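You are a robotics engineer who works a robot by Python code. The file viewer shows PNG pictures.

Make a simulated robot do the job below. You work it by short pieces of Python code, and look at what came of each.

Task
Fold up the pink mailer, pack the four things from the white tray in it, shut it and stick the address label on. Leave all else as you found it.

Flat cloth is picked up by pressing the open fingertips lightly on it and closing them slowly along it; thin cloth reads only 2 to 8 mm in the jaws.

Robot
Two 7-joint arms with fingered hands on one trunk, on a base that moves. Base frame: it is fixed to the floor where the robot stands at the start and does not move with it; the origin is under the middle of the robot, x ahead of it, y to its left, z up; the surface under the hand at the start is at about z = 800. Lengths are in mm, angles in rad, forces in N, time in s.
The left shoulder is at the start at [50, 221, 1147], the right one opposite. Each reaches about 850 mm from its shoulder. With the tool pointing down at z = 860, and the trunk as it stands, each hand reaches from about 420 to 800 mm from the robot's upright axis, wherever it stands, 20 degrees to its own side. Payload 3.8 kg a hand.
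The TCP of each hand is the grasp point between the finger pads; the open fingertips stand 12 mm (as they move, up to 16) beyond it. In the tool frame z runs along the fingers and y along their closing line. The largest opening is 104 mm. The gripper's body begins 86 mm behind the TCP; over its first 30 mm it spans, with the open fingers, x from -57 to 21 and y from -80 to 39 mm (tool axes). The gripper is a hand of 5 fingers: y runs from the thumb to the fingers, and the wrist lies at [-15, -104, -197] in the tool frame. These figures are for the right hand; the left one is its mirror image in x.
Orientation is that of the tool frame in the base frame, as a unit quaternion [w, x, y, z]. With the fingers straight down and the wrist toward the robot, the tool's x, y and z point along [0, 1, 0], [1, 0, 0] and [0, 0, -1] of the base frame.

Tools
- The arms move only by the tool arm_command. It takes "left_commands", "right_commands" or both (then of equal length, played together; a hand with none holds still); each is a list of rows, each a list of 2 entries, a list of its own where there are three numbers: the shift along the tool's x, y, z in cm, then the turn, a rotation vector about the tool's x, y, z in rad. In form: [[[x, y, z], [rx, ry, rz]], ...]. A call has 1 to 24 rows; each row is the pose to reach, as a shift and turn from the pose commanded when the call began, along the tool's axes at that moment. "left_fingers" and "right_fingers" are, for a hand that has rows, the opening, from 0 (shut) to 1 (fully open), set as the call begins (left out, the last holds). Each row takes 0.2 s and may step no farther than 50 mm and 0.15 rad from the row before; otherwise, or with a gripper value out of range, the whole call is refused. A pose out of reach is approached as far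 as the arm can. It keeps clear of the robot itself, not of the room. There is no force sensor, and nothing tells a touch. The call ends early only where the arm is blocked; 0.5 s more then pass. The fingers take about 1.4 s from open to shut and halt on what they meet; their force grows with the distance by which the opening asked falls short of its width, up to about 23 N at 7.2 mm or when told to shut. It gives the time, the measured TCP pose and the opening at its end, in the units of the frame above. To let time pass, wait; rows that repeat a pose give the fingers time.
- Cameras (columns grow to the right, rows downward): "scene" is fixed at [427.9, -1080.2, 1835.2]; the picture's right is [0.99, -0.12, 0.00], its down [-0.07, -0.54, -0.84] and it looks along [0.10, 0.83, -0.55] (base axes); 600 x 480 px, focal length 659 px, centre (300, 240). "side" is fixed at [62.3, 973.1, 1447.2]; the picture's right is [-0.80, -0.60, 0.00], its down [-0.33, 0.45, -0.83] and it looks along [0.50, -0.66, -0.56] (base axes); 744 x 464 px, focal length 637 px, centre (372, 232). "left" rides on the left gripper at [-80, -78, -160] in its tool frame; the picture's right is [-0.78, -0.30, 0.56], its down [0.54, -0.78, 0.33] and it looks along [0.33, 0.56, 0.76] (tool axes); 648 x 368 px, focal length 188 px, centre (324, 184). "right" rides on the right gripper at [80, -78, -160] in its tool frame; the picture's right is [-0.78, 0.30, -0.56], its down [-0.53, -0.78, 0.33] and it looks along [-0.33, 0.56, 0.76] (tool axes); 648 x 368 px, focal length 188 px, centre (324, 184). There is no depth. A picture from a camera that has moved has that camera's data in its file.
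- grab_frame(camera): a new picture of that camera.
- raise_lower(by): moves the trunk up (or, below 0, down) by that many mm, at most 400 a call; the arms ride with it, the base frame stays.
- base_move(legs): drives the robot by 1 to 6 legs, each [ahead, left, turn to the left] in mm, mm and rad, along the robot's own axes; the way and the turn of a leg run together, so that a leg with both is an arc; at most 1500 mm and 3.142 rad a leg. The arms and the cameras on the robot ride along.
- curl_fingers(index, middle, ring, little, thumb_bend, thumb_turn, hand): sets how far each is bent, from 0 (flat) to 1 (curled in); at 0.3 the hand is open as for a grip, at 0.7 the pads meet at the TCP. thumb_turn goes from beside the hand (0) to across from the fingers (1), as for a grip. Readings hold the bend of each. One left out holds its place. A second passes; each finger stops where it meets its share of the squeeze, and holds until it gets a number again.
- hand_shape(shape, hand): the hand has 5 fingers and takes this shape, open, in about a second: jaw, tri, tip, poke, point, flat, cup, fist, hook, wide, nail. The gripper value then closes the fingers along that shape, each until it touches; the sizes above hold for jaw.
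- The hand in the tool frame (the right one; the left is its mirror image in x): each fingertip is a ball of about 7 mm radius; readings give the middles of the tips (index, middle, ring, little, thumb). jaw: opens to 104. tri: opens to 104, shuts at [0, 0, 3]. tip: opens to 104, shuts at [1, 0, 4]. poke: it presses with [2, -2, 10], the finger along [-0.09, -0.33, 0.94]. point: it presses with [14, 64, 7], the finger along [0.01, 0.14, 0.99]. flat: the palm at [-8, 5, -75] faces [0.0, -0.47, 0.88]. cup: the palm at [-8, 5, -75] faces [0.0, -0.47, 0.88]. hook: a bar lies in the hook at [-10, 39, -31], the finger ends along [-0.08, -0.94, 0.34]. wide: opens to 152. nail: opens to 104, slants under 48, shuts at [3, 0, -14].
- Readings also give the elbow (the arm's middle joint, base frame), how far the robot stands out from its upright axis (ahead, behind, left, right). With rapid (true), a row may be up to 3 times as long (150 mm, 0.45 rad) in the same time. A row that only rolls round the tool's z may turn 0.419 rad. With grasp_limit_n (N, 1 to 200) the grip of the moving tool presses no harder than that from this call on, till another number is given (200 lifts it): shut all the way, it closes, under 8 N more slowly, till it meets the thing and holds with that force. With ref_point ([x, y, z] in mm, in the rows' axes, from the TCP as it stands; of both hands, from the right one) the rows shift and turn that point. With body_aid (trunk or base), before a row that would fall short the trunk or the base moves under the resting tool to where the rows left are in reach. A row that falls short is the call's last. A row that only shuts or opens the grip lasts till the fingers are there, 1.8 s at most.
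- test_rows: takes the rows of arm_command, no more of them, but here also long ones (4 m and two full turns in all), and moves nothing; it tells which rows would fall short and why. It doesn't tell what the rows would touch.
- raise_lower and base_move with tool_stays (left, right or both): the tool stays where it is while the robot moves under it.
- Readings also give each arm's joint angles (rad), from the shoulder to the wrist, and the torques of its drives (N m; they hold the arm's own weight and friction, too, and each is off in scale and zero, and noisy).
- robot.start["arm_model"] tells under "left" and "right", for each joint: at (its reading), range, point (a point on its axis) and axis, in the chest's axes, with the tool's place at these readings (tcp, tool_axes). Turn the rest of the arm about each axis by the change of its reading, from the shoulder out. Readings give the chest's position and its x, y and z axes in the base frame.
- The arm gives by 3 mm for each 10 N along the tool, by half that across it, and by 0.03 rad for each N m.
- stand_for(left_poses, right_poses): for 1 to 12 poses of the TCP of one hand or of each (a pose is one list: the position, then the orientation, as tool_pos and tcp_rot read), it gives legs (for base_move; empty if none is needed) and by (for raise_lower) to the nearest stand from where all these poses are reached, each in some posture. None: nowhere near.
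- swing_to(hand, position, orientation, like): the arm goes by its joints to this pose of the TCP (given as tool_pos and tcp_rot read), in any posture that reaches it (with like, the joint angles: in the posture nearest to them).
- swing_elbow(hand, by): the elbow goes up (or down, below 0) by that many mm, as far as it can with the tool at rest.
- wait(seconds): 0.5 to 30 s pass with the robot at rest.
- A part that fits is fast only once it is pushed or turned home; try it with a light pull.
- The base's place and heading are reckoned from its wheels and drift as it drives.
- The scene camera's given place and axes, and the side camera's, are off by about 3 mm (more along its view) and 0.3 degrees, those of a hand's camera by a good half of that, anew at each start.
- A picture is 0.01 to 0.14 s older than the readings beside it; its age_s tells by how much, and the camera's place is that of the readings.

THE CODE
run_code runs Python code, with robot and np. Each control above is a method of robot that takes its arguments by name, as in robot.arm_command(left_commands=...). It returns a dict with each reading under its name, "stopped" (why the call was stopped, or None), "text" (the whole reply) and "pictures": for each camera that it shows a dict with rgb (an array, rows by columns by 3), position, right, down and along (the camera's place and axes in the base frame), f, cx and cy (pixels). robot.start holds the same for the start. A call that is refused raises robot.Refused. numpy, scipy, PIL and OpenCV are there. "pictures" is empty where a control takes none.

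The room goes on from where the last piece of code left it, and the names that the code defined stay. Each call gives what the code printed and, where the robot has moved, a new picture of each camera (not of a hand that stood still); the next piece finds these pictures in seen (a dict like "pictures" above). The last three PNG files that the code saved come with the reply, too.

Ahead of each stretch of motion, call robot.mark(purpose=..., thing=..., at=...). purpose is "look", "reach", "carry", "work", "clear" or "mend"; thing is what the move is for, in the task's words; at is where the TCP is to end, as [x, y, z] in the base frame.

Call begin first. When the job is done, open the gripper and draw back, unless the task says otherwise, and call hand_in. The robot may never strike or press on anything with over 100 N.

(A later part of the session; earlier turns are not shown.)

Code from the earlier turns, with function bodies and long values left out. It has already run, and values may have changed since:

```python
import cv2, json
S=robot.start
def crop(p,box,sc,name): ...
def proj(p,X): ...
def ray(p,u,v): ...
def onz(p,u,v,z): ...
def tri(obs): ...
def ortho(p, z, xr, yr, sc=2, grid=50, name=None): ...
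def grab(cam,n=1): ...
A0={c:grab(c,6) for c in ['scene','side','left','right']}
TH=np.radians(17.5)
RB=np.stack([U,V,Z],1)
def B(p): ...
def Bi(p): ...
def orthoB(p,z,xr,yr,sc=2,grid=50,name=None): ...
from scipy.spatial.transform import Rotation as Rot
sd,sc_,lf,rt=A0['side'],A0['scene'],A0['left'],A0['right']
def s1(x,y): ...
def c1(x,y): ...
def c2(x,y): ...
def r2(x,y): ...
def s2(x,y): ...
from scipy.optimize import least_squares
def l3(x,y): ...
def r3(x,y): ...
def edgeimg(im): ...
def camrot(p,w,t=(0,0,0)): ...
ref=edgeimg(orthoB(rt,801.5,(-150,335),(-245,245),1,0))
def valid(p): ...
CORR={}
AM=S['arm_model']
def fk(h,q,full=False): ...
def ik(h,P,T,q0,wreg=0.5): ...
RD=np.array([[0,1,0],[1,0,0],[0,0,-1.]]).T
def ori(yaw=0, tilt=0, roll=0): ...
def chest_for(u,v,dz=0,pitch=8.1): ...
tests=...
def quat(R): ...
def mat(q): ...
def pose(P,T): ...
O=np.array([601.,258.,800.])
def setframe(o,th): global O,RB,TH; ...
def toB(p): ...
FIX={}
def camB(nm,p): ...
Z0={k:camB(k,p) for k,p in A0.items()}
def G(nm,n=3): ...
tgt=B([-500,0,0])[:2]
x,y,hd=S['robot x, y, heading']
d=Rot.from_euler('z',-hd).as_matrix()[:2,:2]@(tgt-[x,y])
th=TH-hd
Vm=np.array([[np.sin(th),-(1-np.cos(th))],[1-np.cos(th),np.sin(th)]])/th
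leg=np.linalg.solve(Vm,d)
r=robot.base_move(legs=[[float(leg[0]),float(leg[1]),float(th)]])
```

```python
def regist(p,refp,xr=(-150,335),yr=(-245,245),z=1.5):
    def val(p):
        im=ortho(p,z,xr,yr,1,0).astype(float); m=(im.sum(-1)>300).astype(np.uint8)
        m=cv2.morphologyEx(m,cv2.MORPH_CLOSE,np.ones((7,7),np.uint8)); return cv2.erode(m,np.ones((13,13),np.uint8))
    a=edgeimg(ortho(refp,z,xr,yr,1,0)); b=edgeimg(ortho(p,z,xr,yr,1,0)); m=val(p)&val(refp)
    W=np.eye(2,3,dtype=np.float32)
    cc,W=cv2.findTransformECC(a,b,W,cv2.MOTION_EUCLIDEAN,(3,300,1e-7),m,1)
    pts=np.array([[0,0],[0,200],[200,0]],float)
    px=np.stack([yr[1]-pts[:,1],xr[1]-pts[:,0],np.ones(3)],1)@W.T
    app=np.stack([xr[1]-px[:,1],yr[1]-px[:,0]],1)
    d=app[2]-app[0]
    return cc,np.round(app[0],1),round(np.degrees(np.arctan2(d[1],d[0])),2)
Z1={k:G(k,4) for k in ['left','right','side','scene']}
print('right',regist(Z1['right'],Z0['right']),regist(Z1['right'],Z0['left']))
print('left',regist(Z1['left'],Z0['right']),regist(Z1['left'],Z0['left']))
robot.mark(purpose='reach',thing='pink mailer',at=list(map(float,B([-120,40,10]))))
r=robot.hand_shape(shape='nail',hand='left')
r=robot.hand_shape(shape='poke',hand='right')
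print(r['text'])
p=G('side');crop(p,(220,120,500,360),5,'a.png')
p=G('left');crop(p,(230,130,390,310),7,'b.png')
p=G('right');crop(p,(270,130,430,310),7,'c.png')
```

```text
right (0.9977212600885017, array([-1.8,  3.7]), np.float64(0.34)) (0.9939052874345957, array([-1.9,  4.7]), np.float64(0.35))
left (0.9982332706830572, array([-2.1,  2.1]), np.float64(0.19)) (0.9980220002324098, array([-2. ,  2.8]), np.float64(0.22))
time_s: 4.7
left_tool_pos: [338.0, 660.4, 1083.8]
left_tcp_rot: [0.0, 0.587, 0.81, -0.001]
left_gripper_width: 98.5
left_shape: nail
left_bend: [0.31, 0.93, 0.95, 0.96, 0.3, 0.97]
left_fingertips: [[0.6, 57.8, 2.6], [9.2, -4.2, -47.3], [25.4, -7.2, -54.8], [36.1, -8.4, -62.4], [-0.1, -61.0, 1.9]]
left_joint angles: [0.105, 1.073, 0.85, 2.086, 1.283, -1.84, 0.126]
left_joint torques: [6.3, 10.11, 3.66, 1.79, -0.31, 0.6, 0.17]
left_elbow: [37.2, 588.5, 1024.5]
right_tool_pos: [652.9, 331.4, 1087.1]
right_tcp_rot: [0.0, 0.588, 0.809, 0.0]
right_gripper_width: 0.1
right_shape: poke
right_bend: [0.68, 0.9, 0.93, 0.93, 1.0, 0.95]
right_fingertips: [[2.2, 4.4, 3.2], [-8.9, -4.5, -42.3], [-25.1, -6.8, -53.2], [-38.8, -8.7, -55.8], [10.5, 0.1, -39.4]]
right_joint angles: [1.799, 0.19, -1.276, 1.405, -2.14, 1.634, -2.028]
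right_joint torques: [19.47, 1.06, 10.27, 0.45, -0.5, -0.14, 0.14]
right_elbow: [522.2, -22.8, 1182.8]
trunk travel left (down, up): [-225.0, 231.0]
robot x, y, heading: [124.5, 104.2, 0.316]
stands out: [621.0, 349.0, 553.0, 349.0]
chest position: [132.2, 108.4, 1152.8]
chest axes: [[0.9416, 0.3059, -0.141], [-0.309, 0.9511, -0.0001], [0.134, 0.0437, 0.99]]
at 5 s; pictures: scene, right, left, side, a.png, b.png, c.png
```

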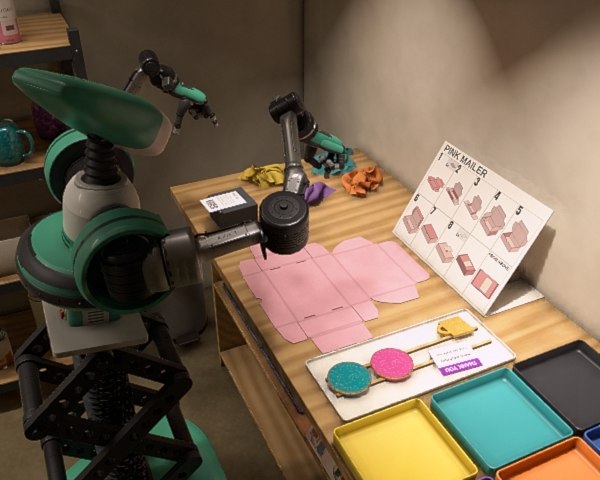

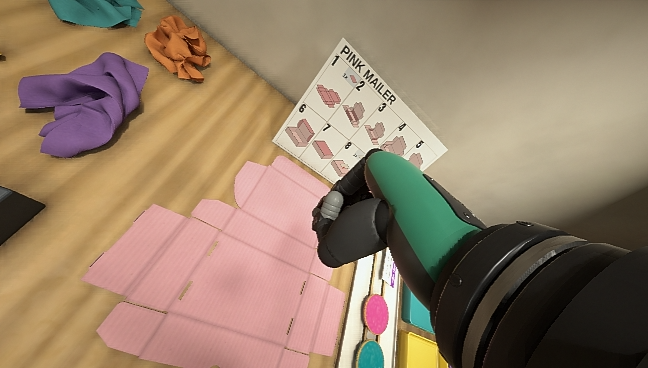

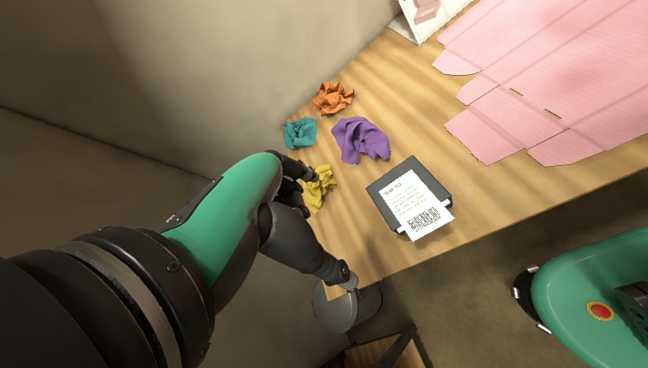

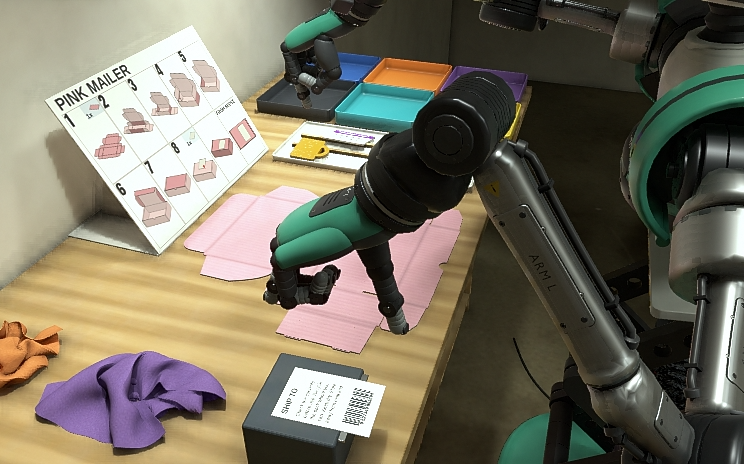

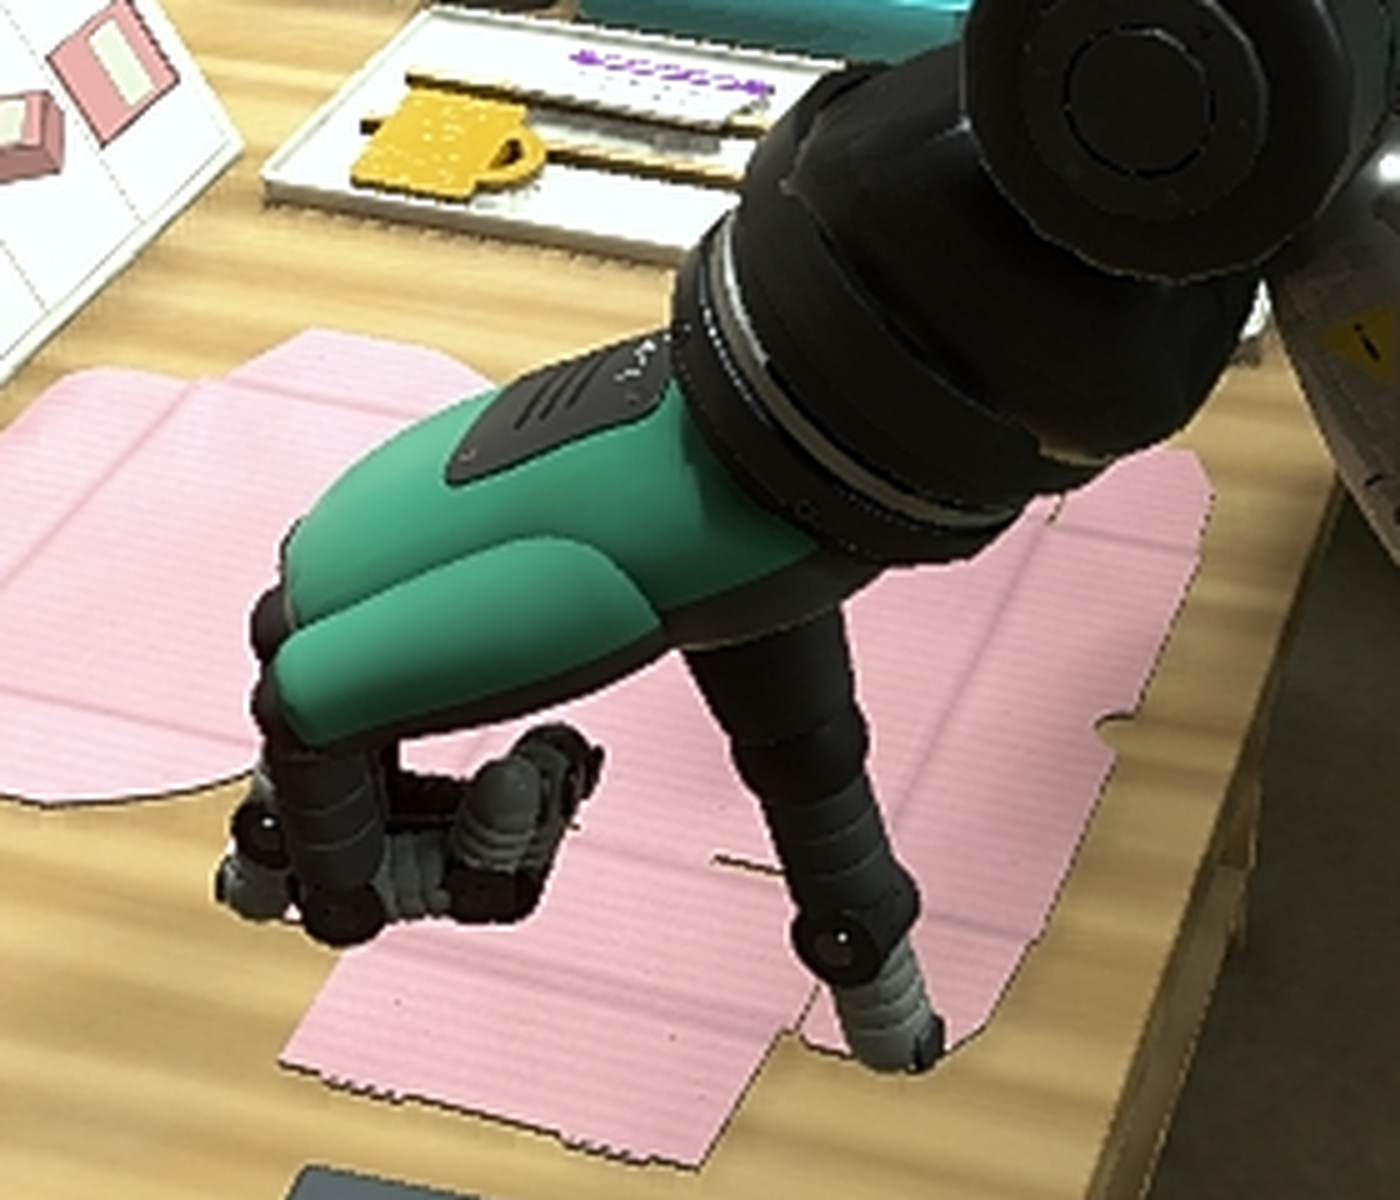

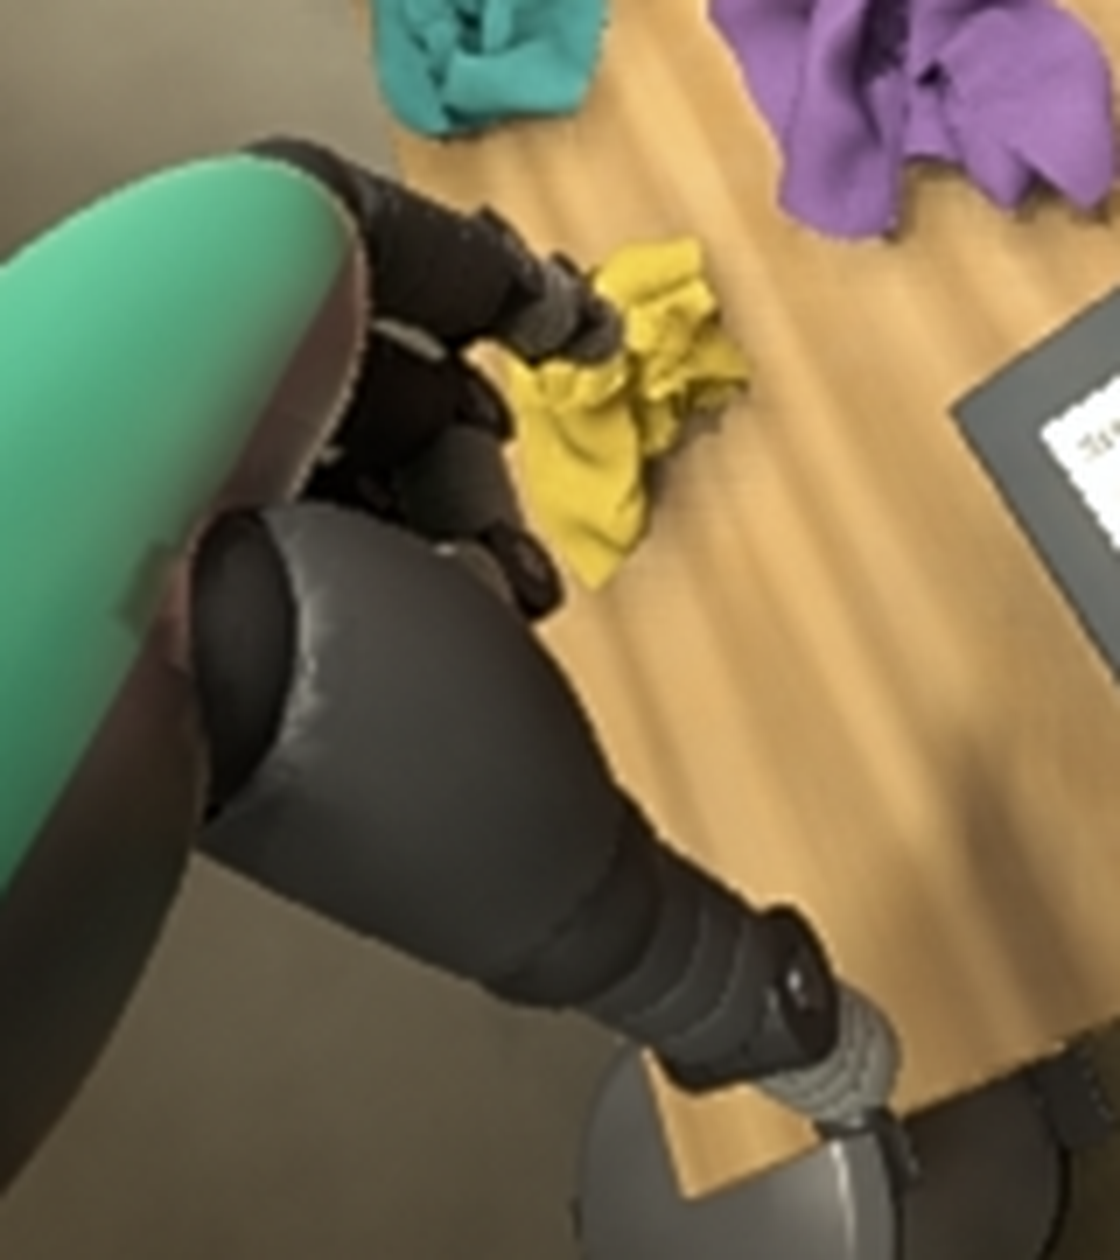

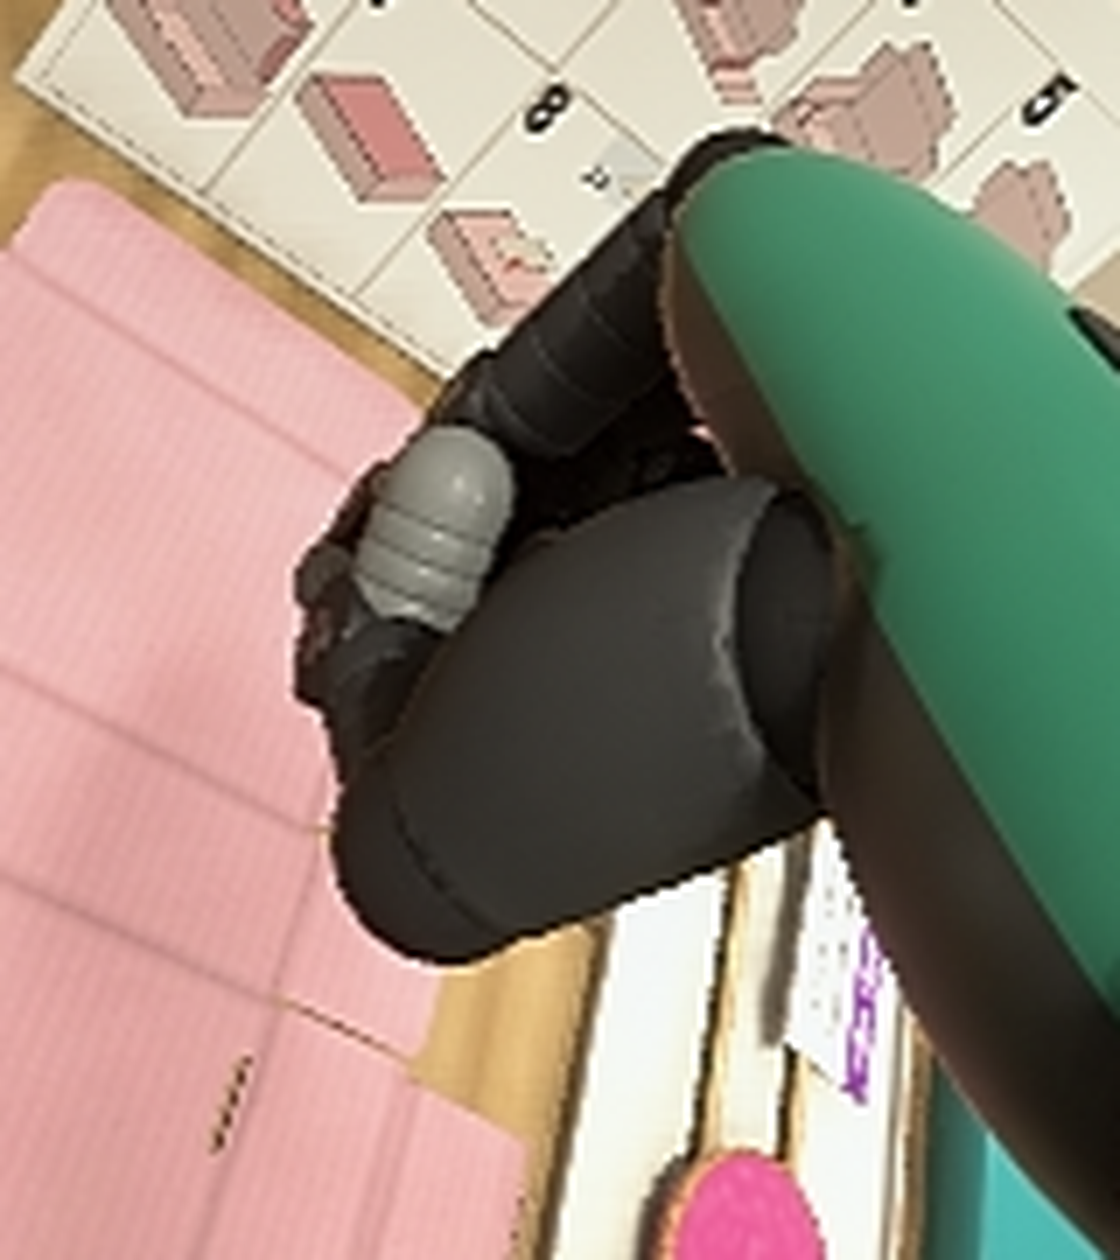

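```python
from scipy.spatial.transform import Slerp
from scipy.interpolate import PchipInterpolator, CubicSpline
LAST=r
Z1={k:G(k,4) for k in ['left','right']}
a=regist(Z1['right'],Z0['right']);b=regist(Z1['left'],Z0['left']);print(a,b)
off=(a[1]+b[1])/2; setframe(B([off[0],off[1],0]),TH+np.radians((a[2]+b[2])/2))
CMD={}
def meas(h,r=None):
    r=r or LAST
    return Bi(r[h+'_tool_pos']),RB.T@mat(r[h+'_tcp_rot'])
def sync(h): CMD[h]=meas(h)
sync('left');sync('right')
def tips(h,r=None):
    r=r or LAST; P,T=meas(h,r); return P+np.array(r[h+'_fingertips'])@T.T
def rows_of(h,poses):
    P0,T0=CMD[h]
    return [[list(map(float,T0.T@(P-P0)/10)),list(map(float,Rot.from_matrix(T0.T@T).as_rotvec()))] for P,T in poses]
def spline(h,keys,n=None,v=38,w=0.12,ease=True,start=None):
    # smooth path from the commanded pose through keys [(P,T)]
    ks=[start or CMD[h]]+[(np.array(P,float),T) for P,T in keys]
    d=[max(np.linalg.norm(b[0]-a[0])/v,Rot.from_matrix(a[1].T@b[1]).magnitude()/w,1e-3) for a,b in zip(ks,ks[1:])]
    s=np.r_[0,np.cumsum(d)]
    f=PchipInterpolator(s,np.array([k[0] for k in ks])); g=Slerp(s,Rot.from_matrix([k[1] for k in ks]))
    n0=n or int(np.ceil(s[-1]+(1.5 if ease else 0)))
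    while True:
        t=np.arange(n0+1)/n0
        if ease and n0>2:
            sp=np.minimum(1,np.minimum((np.arange(n0)+1)/2.0,(n0-np.arange(n0))/2.5)); t=np.r_[0,np.cumsum(sp)]/sp.sum()
        ss=np.clip(t*s[-1],0,s[-1]); Ps=f(ss); Rs=g(ss)
        if np.linalg.norm(np.diff(Ps,axis=0),axis=1).max()<48 and (Rs[:-1].inv()*Rs[1:]).magnitude().max()<0.143: break
        n0+=1
    return [(Ps[i],Rs[i].as_matrix()) for i in range(1,n0+1)]
def pad(L,R):
    n=max(len(L or []),len(R or []))
    return [(x+[x[-1]]*(n-len(x))) if x else None for x in (L,R)]
def test(L=None,R=None):
    L,R=pad(L,R); kw={}
    def sub(x): return x if len(x)<=24 else [x[int(round(i))] for i in np.linspace(0,len(x)-1,24)]
    if L: kw['left_commands']=rows_of('left',sub(L))
    if R: kw['right_commands']=rows_of('right',sub(R))
    print(robot.test_rows(**kw)['text'])
def rep(h):
    P,T=meas(h); Pc,Tc=CMD[h]
    print(h,'P',np.round(P,1),'err',np.round(P-Pc,1),'rot',np.round(Rot.from_matrix(T@Tc.T).as_rotvec(),3),'w',LAST[h+'_gripper_width'],'elbow',np.round(Bi(LAST[h+'_elbow'])))
    print('   q',LAST[h+'_joint angles'],'tau',LAST[h+'_joint torques'])
    print('   tips tool',LAST[h+'_fingertips']); t=tips(h); print('   index',np.round(t[0],1),'thumb',np.round(t[4],1))
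def run(L=None,R=None,lf=None,rf=None,quiet=False,**kw0):
    global LAST
    L,R=pad(L,R); n=len(L or R); nch=int(np.ceil(n/24)); sz=int(np.ceil(n/nch))
    for i in range(0,n,sz):
        kw=dict(kw0)
        if L: kw['left_commands']=rows_of('left',L[i:i+sz])
        if R: kw['right_commands']=rows_of('right',R[i:i+sz])
        if lf is not None and i==0: kw['left_fingers']=float(lf)
        if rf is not None and i==0: kw['right_fingers']=float(rf)
        LAST=robot.arm_command(**kw)
        if L: CMD['left']=L[i:i+sz][-1]
        if R: CMD['right']=R[i:i+sz][-1]
        extra=[l for l in LAST['text'].split('\n') if l.split(':')[0] not in S.keys()]
        if extra: print('EXTRA',extra)
        if LAST['stopped']:
            print('STOPPED',LAST['stopped']); break
    if not quiet:
        if L: rep('left')
        if R: rep('right')
    return LAST['stopped']
def mark(purpose,thing,P): robot.mark(purpose=purpose,thing=thing,at=list(map(float,B(P))))
print(CMD)
Rp=spline('right',[([20,-60,130],ori(55)),([0,-80,30],ori(70))])
Lp=spline('left',[([-120,400,260],ori(0,5))],n=len(Rp))
print(len(Rp)); test(Lp,Rp)
Lp2=spline('left',[([-130,200,190],ori(0,10)),([-120,70,30],ori(0,15))],n=len(Rp)); test(Lp2,Rp)
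```

```text
(0.9704689739389211, array([-1.6,  1.4]), np.float64(0.37)) (0.9977648428973696, array([-1.4,  1.9]), np.float64(0.19))
{'left': (array([-126.06811726,  461.83292358,  283.8       ]), array([[-0.00626598,  0.99997907, -0.00161153],
       [ 0.99997968,  0.00626407, -0.00118333],
       [-0.00117321, -0.00161892, -0.999998  ]])), 'right': (array([ 73.3266084 ,  52.38847878, 287.1       ]), array([[-0.00347231,  0.99999397,  0.        ],
       [ 0.99999397,  0.00347231,  0.        ],
       [ 0.        ,  0.        , -1.        ]]))}
13
right hand would fall short: row 10, 11, 12, 13 (row 10: joint 7 at its end (1 is at the shoulder); short by 29.0 mm and 0.105 rad; another posture of the arm reaches the last pose; with body_aid the robot looks for a place from which the rows are in reach)
left fingertips at the last pose, as now bent (base frame): [[418.0, 621.0, 1064.0], [352.0, 610.0, 1107.0], [344.0, 624.0, 1115.0], [339.0, 634.0, 1122.0], [306.0, 585.0, 1053.0]]
right fingertips at the last pose, as now bent (base frame): [[623.0, 188.0, 827.0], [633.0, 178.0, 873.0], [649.0, 175.0, 884.0], [663.0, 172.0, 888.0], [614.0, 184.0, 870.0]]
left hand would fall short: row 4, 5, 6, 7, 8, 9, 10, 11, 12, 13 (row 4: joint 4 at its end (1 is at the shoulder); short by 9.0 mm and 0.0 rad; another posture of the arm reaches the last pose; with body_aid the robot looks for a place from which the rows are in reach)
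right hand would fall short: row 10, 11, 12, 13 (row 10: joint 7 at its end (1 is at the shoulder); short by 29.0 mm and 0.105 rad; another posture of the arm reaches the last pose; with body_aid the robot looks for a place from which the rows are in reach)
left fingertips at the last pose, as now bent (base frame): [[517.0, 306.0, 844.0], [445.0, 293.0, 875.0], [435.0, 307.0, 882.0], [429.0, 316.0, 888.0], [408.0, 272.0, 813.0]]
right fingertips at the last pose, as now bent (base frame): [[623.0, 188.0, 827.0], [633.0, 178.0, 873.0], [649.0, 175.0, 884.0], [663.0, 172.0, 888.0], [614.0, 184.0, 870.0]]
at 5 s; pictures: scene, side
```

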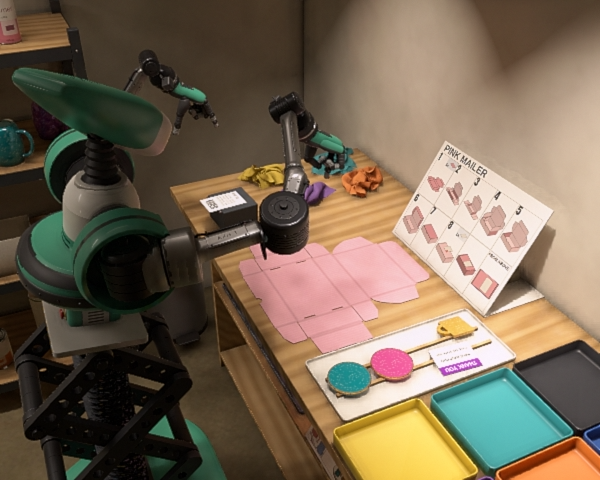

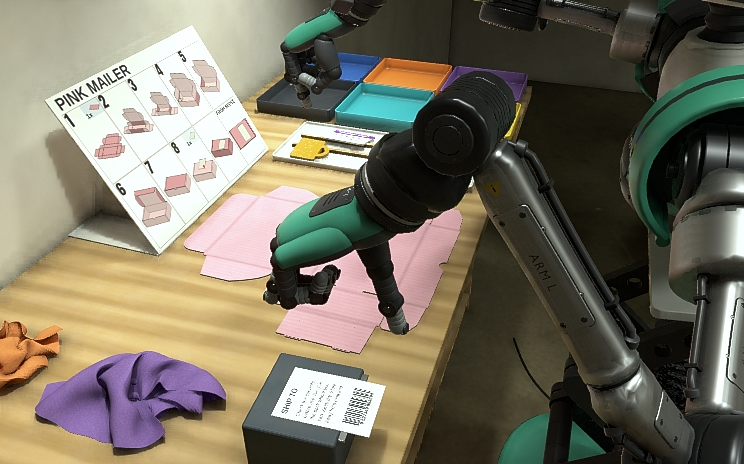

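```python
def chest():
    return Bi(LAST['chest position']),RB.T@np.array(LAST['chest axes']).T
def ikB(h,P,T,q0=None,wreg=0.5):
    c,Rc=chest(); q0=np.array(LAST[h+'_joint angles'] if q0 is None else q0,float)
    return ik(h,Rc.T@(np.array(P,float)-c),Rc.T@T,q0,wreg)
def fkB(h,q):
    c,Rc=chest(); P,T,pts,ax=fk(h,q,True); return c+Rc@P,Rc@T,c+pts@Rc.T
np.set_printoptions(suppress=True,linewidth=170)
print(chest())
qn=[1.0,0.9,-0.5,1.7,1.0,-1.3,0.0]
for P,T in [([10,-80,120],ori(60)),([0,-80,11],ori(70)),([0,-220,10],ori(90)),([0,-113,25],ori(90)),([-53,-345,20],ori(0)),([255,-295,20],ori(0,10))]:
    q,e=ikB('right',P,T,qn); print(P,np.round(q,2),round(e,1),np.round(fkB('right',q)[2][3]))
q0=np.array(LAST['right_joint angles']); q1,e=ikB('right',[10,-80,150],ori(60),qn)
for t in np.linspace(0,1,9):
    P,T,pts=fkB('right',q0+(q1-q0)*t); print(round(t,2),np.round(P),np.round(pts[5]))
for keys in ([([-70,330,210],ori(-10,3)),([-80,170,110],ori(-5,8)),([-120,70,30],ori(0,15))],):
    Lp2=spline('left',keys); test(Lp2)
    q=None
    for P,T in Lp2[::2]+[Lp2[-1]]:
        q,e=ikB('left',P,T,q); print(np.round(P),np.round(q,2),round(e,1),np.round(fkB('left',q)[2][3]))
```

```text
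(array([-490.59863244,   -0.9576808 ,  352.8       ]), array([[ 0.99003598, -0.00381025,  0.14094399],
       [ 0.00375927,  1.00002885,  0.00069408],
       [-0.141     , -0.0001    ,  0.99      ]]))
[10, -80, 120] [ 0.95  0.64 -0.71  1.84  1.18 -1.37 -0.22] 0.0 [-257. -381.  194.]
[0, -80, 11] [ 0.79  0.63 -0.76  1.71  1.2  -1.21 -0.54] 0.0 [-284. -377.  162.]
[0, -220, 10] [ 0.74  0.74 -0.53  1.49  1.5  -1.5  -1.22] 0.0 [-302. -408.  176.]
[0, -113, 25] [ 0.83  0.6  -0.68  1.57  1.4  -1.43 -0.99] 0.0 [-271. -371.  169.]
[-53, -345, 20] [ 0.62  1.57 -0.89  2.15  0.79 -0.75  0.93] 0.0 [-423. -514.  336.]
[255, -295, 20] [ 1.12  0.43 -0.66  0.79  0.64 -0.77  0.16] 0.0 [-210. -326.  214.]
0.0 [ 74.  51. 288.] [-30.  36. 486.]
0.12 [ 12. 153. 300.] [-23.  11. 469.]
0.25 [-28. 200. 391.] [-17. -15. 452.]
0.38 [ -1. 173. 496.] [-13. -42. 434.]
0.5 [ 83.  94. 537.] [-11. -69. 416.]
0.62 [168.   8. 480.] [-11. -97. 398.]
0.75 [194. -48. 354.] [ -15. -125.  380.]
0.88 [134. -69. 224.] [ -21. -152.  363.]
1.0 [ 10. -80. 150.] [ -29. -178.  347.]
every row is in reach
left fingertips at the last pose, as now bent (base frame): [[517.0, 306.0, 844.0], [445.0, 293.0, 875.0], [435.0, 307.0, 882.0], [429.0, 316.0, 888.0], [408.0, 272.0, 813.0]]
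[-117.  448.  276.] [ 0.1   1.07  0.8   2.11  1.28 -1.8   0.15] 0.0 [-438.  487.  225.]
[-84. 390. 245.] [ 0.11  1.08  0.61  2.19  1.24 -1.64  0.23] 0.0 [-432.  486.  224.]
[-70. 332. 211.] [ 0.13  1.08  0.42  2.28  1.17 -1.52  0.31] 0.0 [-428.  483.  219.]
[-72. 271. 175.] [ 0.16  1.05  0.19  2.42  0.96 -1.46  0.51] 0.0 [-422.  476.  207.]
[-76. 211. 138.] [ 0.38  1.16 -0.28  2.48  0.75 -1.36  0.84] 3.3 [-397.  485.  234.]
[-83. 154.  98.] [ 1.02  1.17 -1.15  2.48  0.5  -1.34  1.24] 6.8 [-338.  479.  267.]
[-103.  100.   56.] [ 0.96  0.96 -1.37  2.48  0.12 -1.51  1.43] 0.6 [-309.  442.  220.]
[-120.   70.   30.] [ 0.9   0.82 -1.48  2.43 -0.08 -1.61  1.5 ] 0.0 [-299.  413.  188.]
[-120.   70.   30.] [ 0.9   0.82 -1.48  2.43 -0.08 -1.61  1.5 ] 0.0 [-299.  413.  188.]
at 5 s; pictures: scene, side
```

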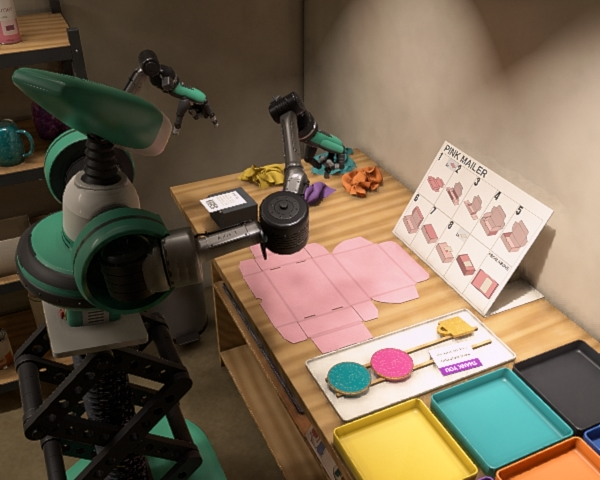

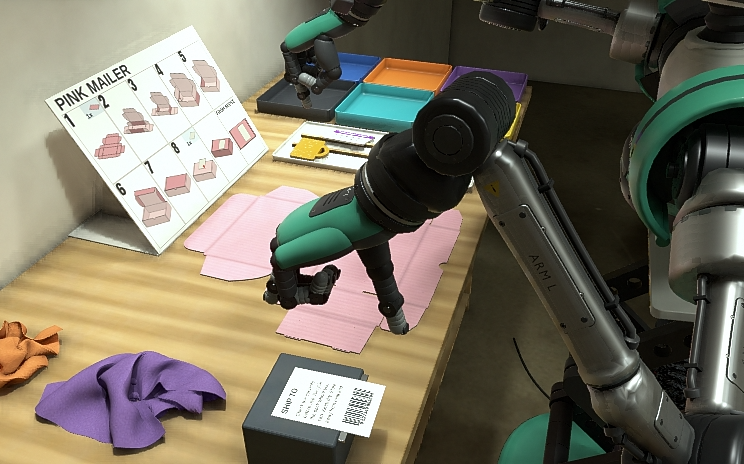

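```python
def swing(h,P,T,like=None):
    global LAST
    kw={} if like is None else {'like':list(map(float,like))}
    LAST=robot.swing_to(hand=h,position=list(map(float,B(P))),orientation=list(map(float,quat(RB@T))),**kw)
    CMD[h]=(np.array(P,float),T)
    if LAST['stopped']: print('STOPPED',LAST['stopped'])
    rep(h)
qn=[1.1,0.8,-0.95,1.75,1.0,-1.1,0.0]
q1,e=ikB('right',[5,-80,130],ori(65),qn); print(np.round(q1,2),e,fkB('right',q1)[2][3])
mark('reach','pink mailer',[0,-80,11])
try:
    swing('right',[5,-80,130],ori(65),q1)
except robot.Refused as e: print('refused',e)
```

```text
[ 1.12  0.75 -0.9   1.82  1.37 -1.26 -0.26] 0.0009820869262225772 [-249.48008566 -404.01109886  234.83075043]
right P [  4.6 -80.1 129.9] err [-0.4 -0.1 -0.1] rot [-0.001  0.003 -0.002] w 0.1 elbow [-249. -404.  234.]
   q [1.122, 0.754, -0.901, 1.826, 1.37, -1.265, -0.257] tau [16.62, 1.78, 10.01, 2.58, 0.2, 0.63, 0.2]
   tips tool [[2.1, 1.2, 2.7], [-9.1, -3.6, -47.3], [-25.7, -7.2, -55.8], [-36.9, -7.7, -61.5], [6.6, -3.0, -41.2]]
   index [  3.2 -78.2 127.2] thumb [ -2.6 -80.  171.1]
at 9 s; pictures: scene, right, side
```

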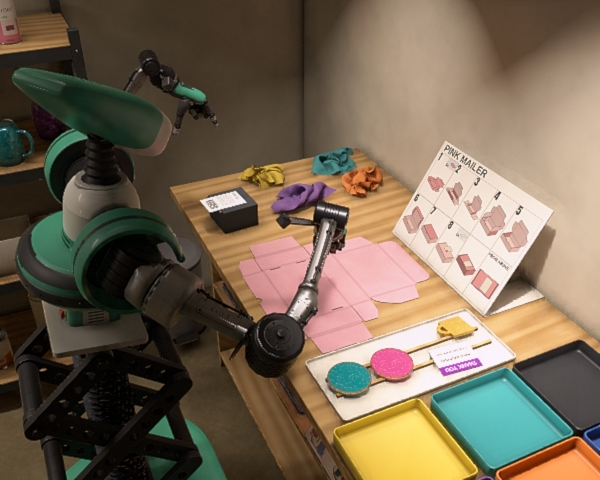

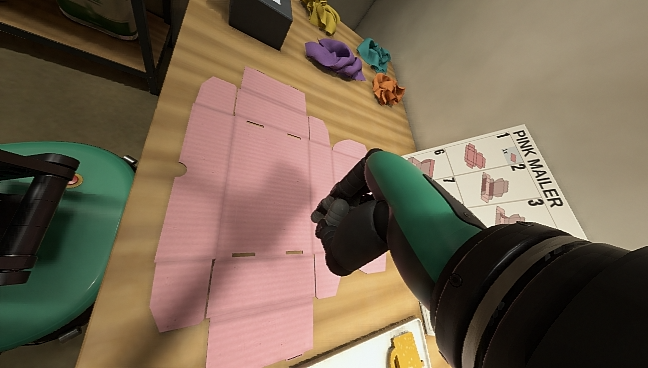

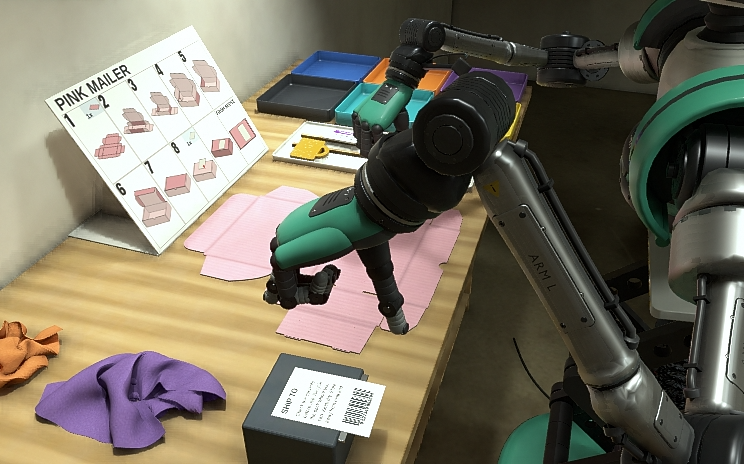

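```python
p=G('right',4)
for z in (0,1.5,3): print(z,regist(p,Z0['left'],z=z))
ortho(p,1.5,(-180,200),(-280,280),2.4,20,name='c.png')
Rp=spline('right',[([0,-80,14],ori(70))],v=30)
Lp=spline('left',[([-95,410,255],ori(-3,2))],n=len(Rp))
run(Lp,Rp,lf=0.42)
p=G('side');crop(p,(220,150,460,360),6,'a.png')
p=G('left');crop(p,(240,150,370,290),9,'b.png')
print(LAST['left_bend'])
```

```text
0 (0.9950887370755735, array([-1.1,  4.2]), np.float64(0.08))
1.5 (0.9955274873576714, array([-0.7,  2.8]), np.float64(0.09))
3 (0.9942609051866185, array([-0.4,  1.4]), np.float64(0.1))
EXTRA ["left joints allow a turn about the tool's z of: [1.222, -2.967]", "right joints allow a turn about the tool's z of: [2.094, -2.618]"]
left P [-94.4 409.5 256. ] err [ 0.6 -0.5  1. ] rot [-0.001 -0.003  0.   ] w 43.5 elbow [-445.  491.  231.]
   q [0.035, 1.096, 0.728, 2.183, 1.271, -1.653, 0.225] tau [6.79, 8.91, 4.67, 1.22, -0.46, 0.66, 0.11]
   tips tool [[-1.1, 27.4, -13.2], [9.2, -4.2, -47.3], [24.3, -6.2, -56.2], [38.0, -8.1, -62.0], [-1.3, -29.3, -15.7]]
   index [-67.7 407.  270.2] thumb [-124.4  409.7  270.6]
right P [  0.8 -79.6  14.4] err [0.8 0.4 0.4] rot [-0.005 -0.002 -0.001] w 0.1 elbow [-273. -398.  194.]
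   q [0.942, 0.731, -0.974, 1.717, 1.314, -1.084, -0.485] tau [13.75, 3.05, 8.32, 3.96, 0.34, 0.41, 0.27]
   tips tool [[2.1, 1.2, 2.7], [-9.1, -3.6, -47.3], [-25.7, -7.2, -55.8], [-36.9, -7.7, -61.5], [6.6, -3.0, -41.2]]
   index [ -0.8 -77.7  11.7] thumb [ -6.6 -79.9  55.6]
[0.63, 0.93, 0.95, 0.96, 0.4, 1.0]
at 11 s; pictures: scene, right, left, side, c.png, a.png, b.png
```

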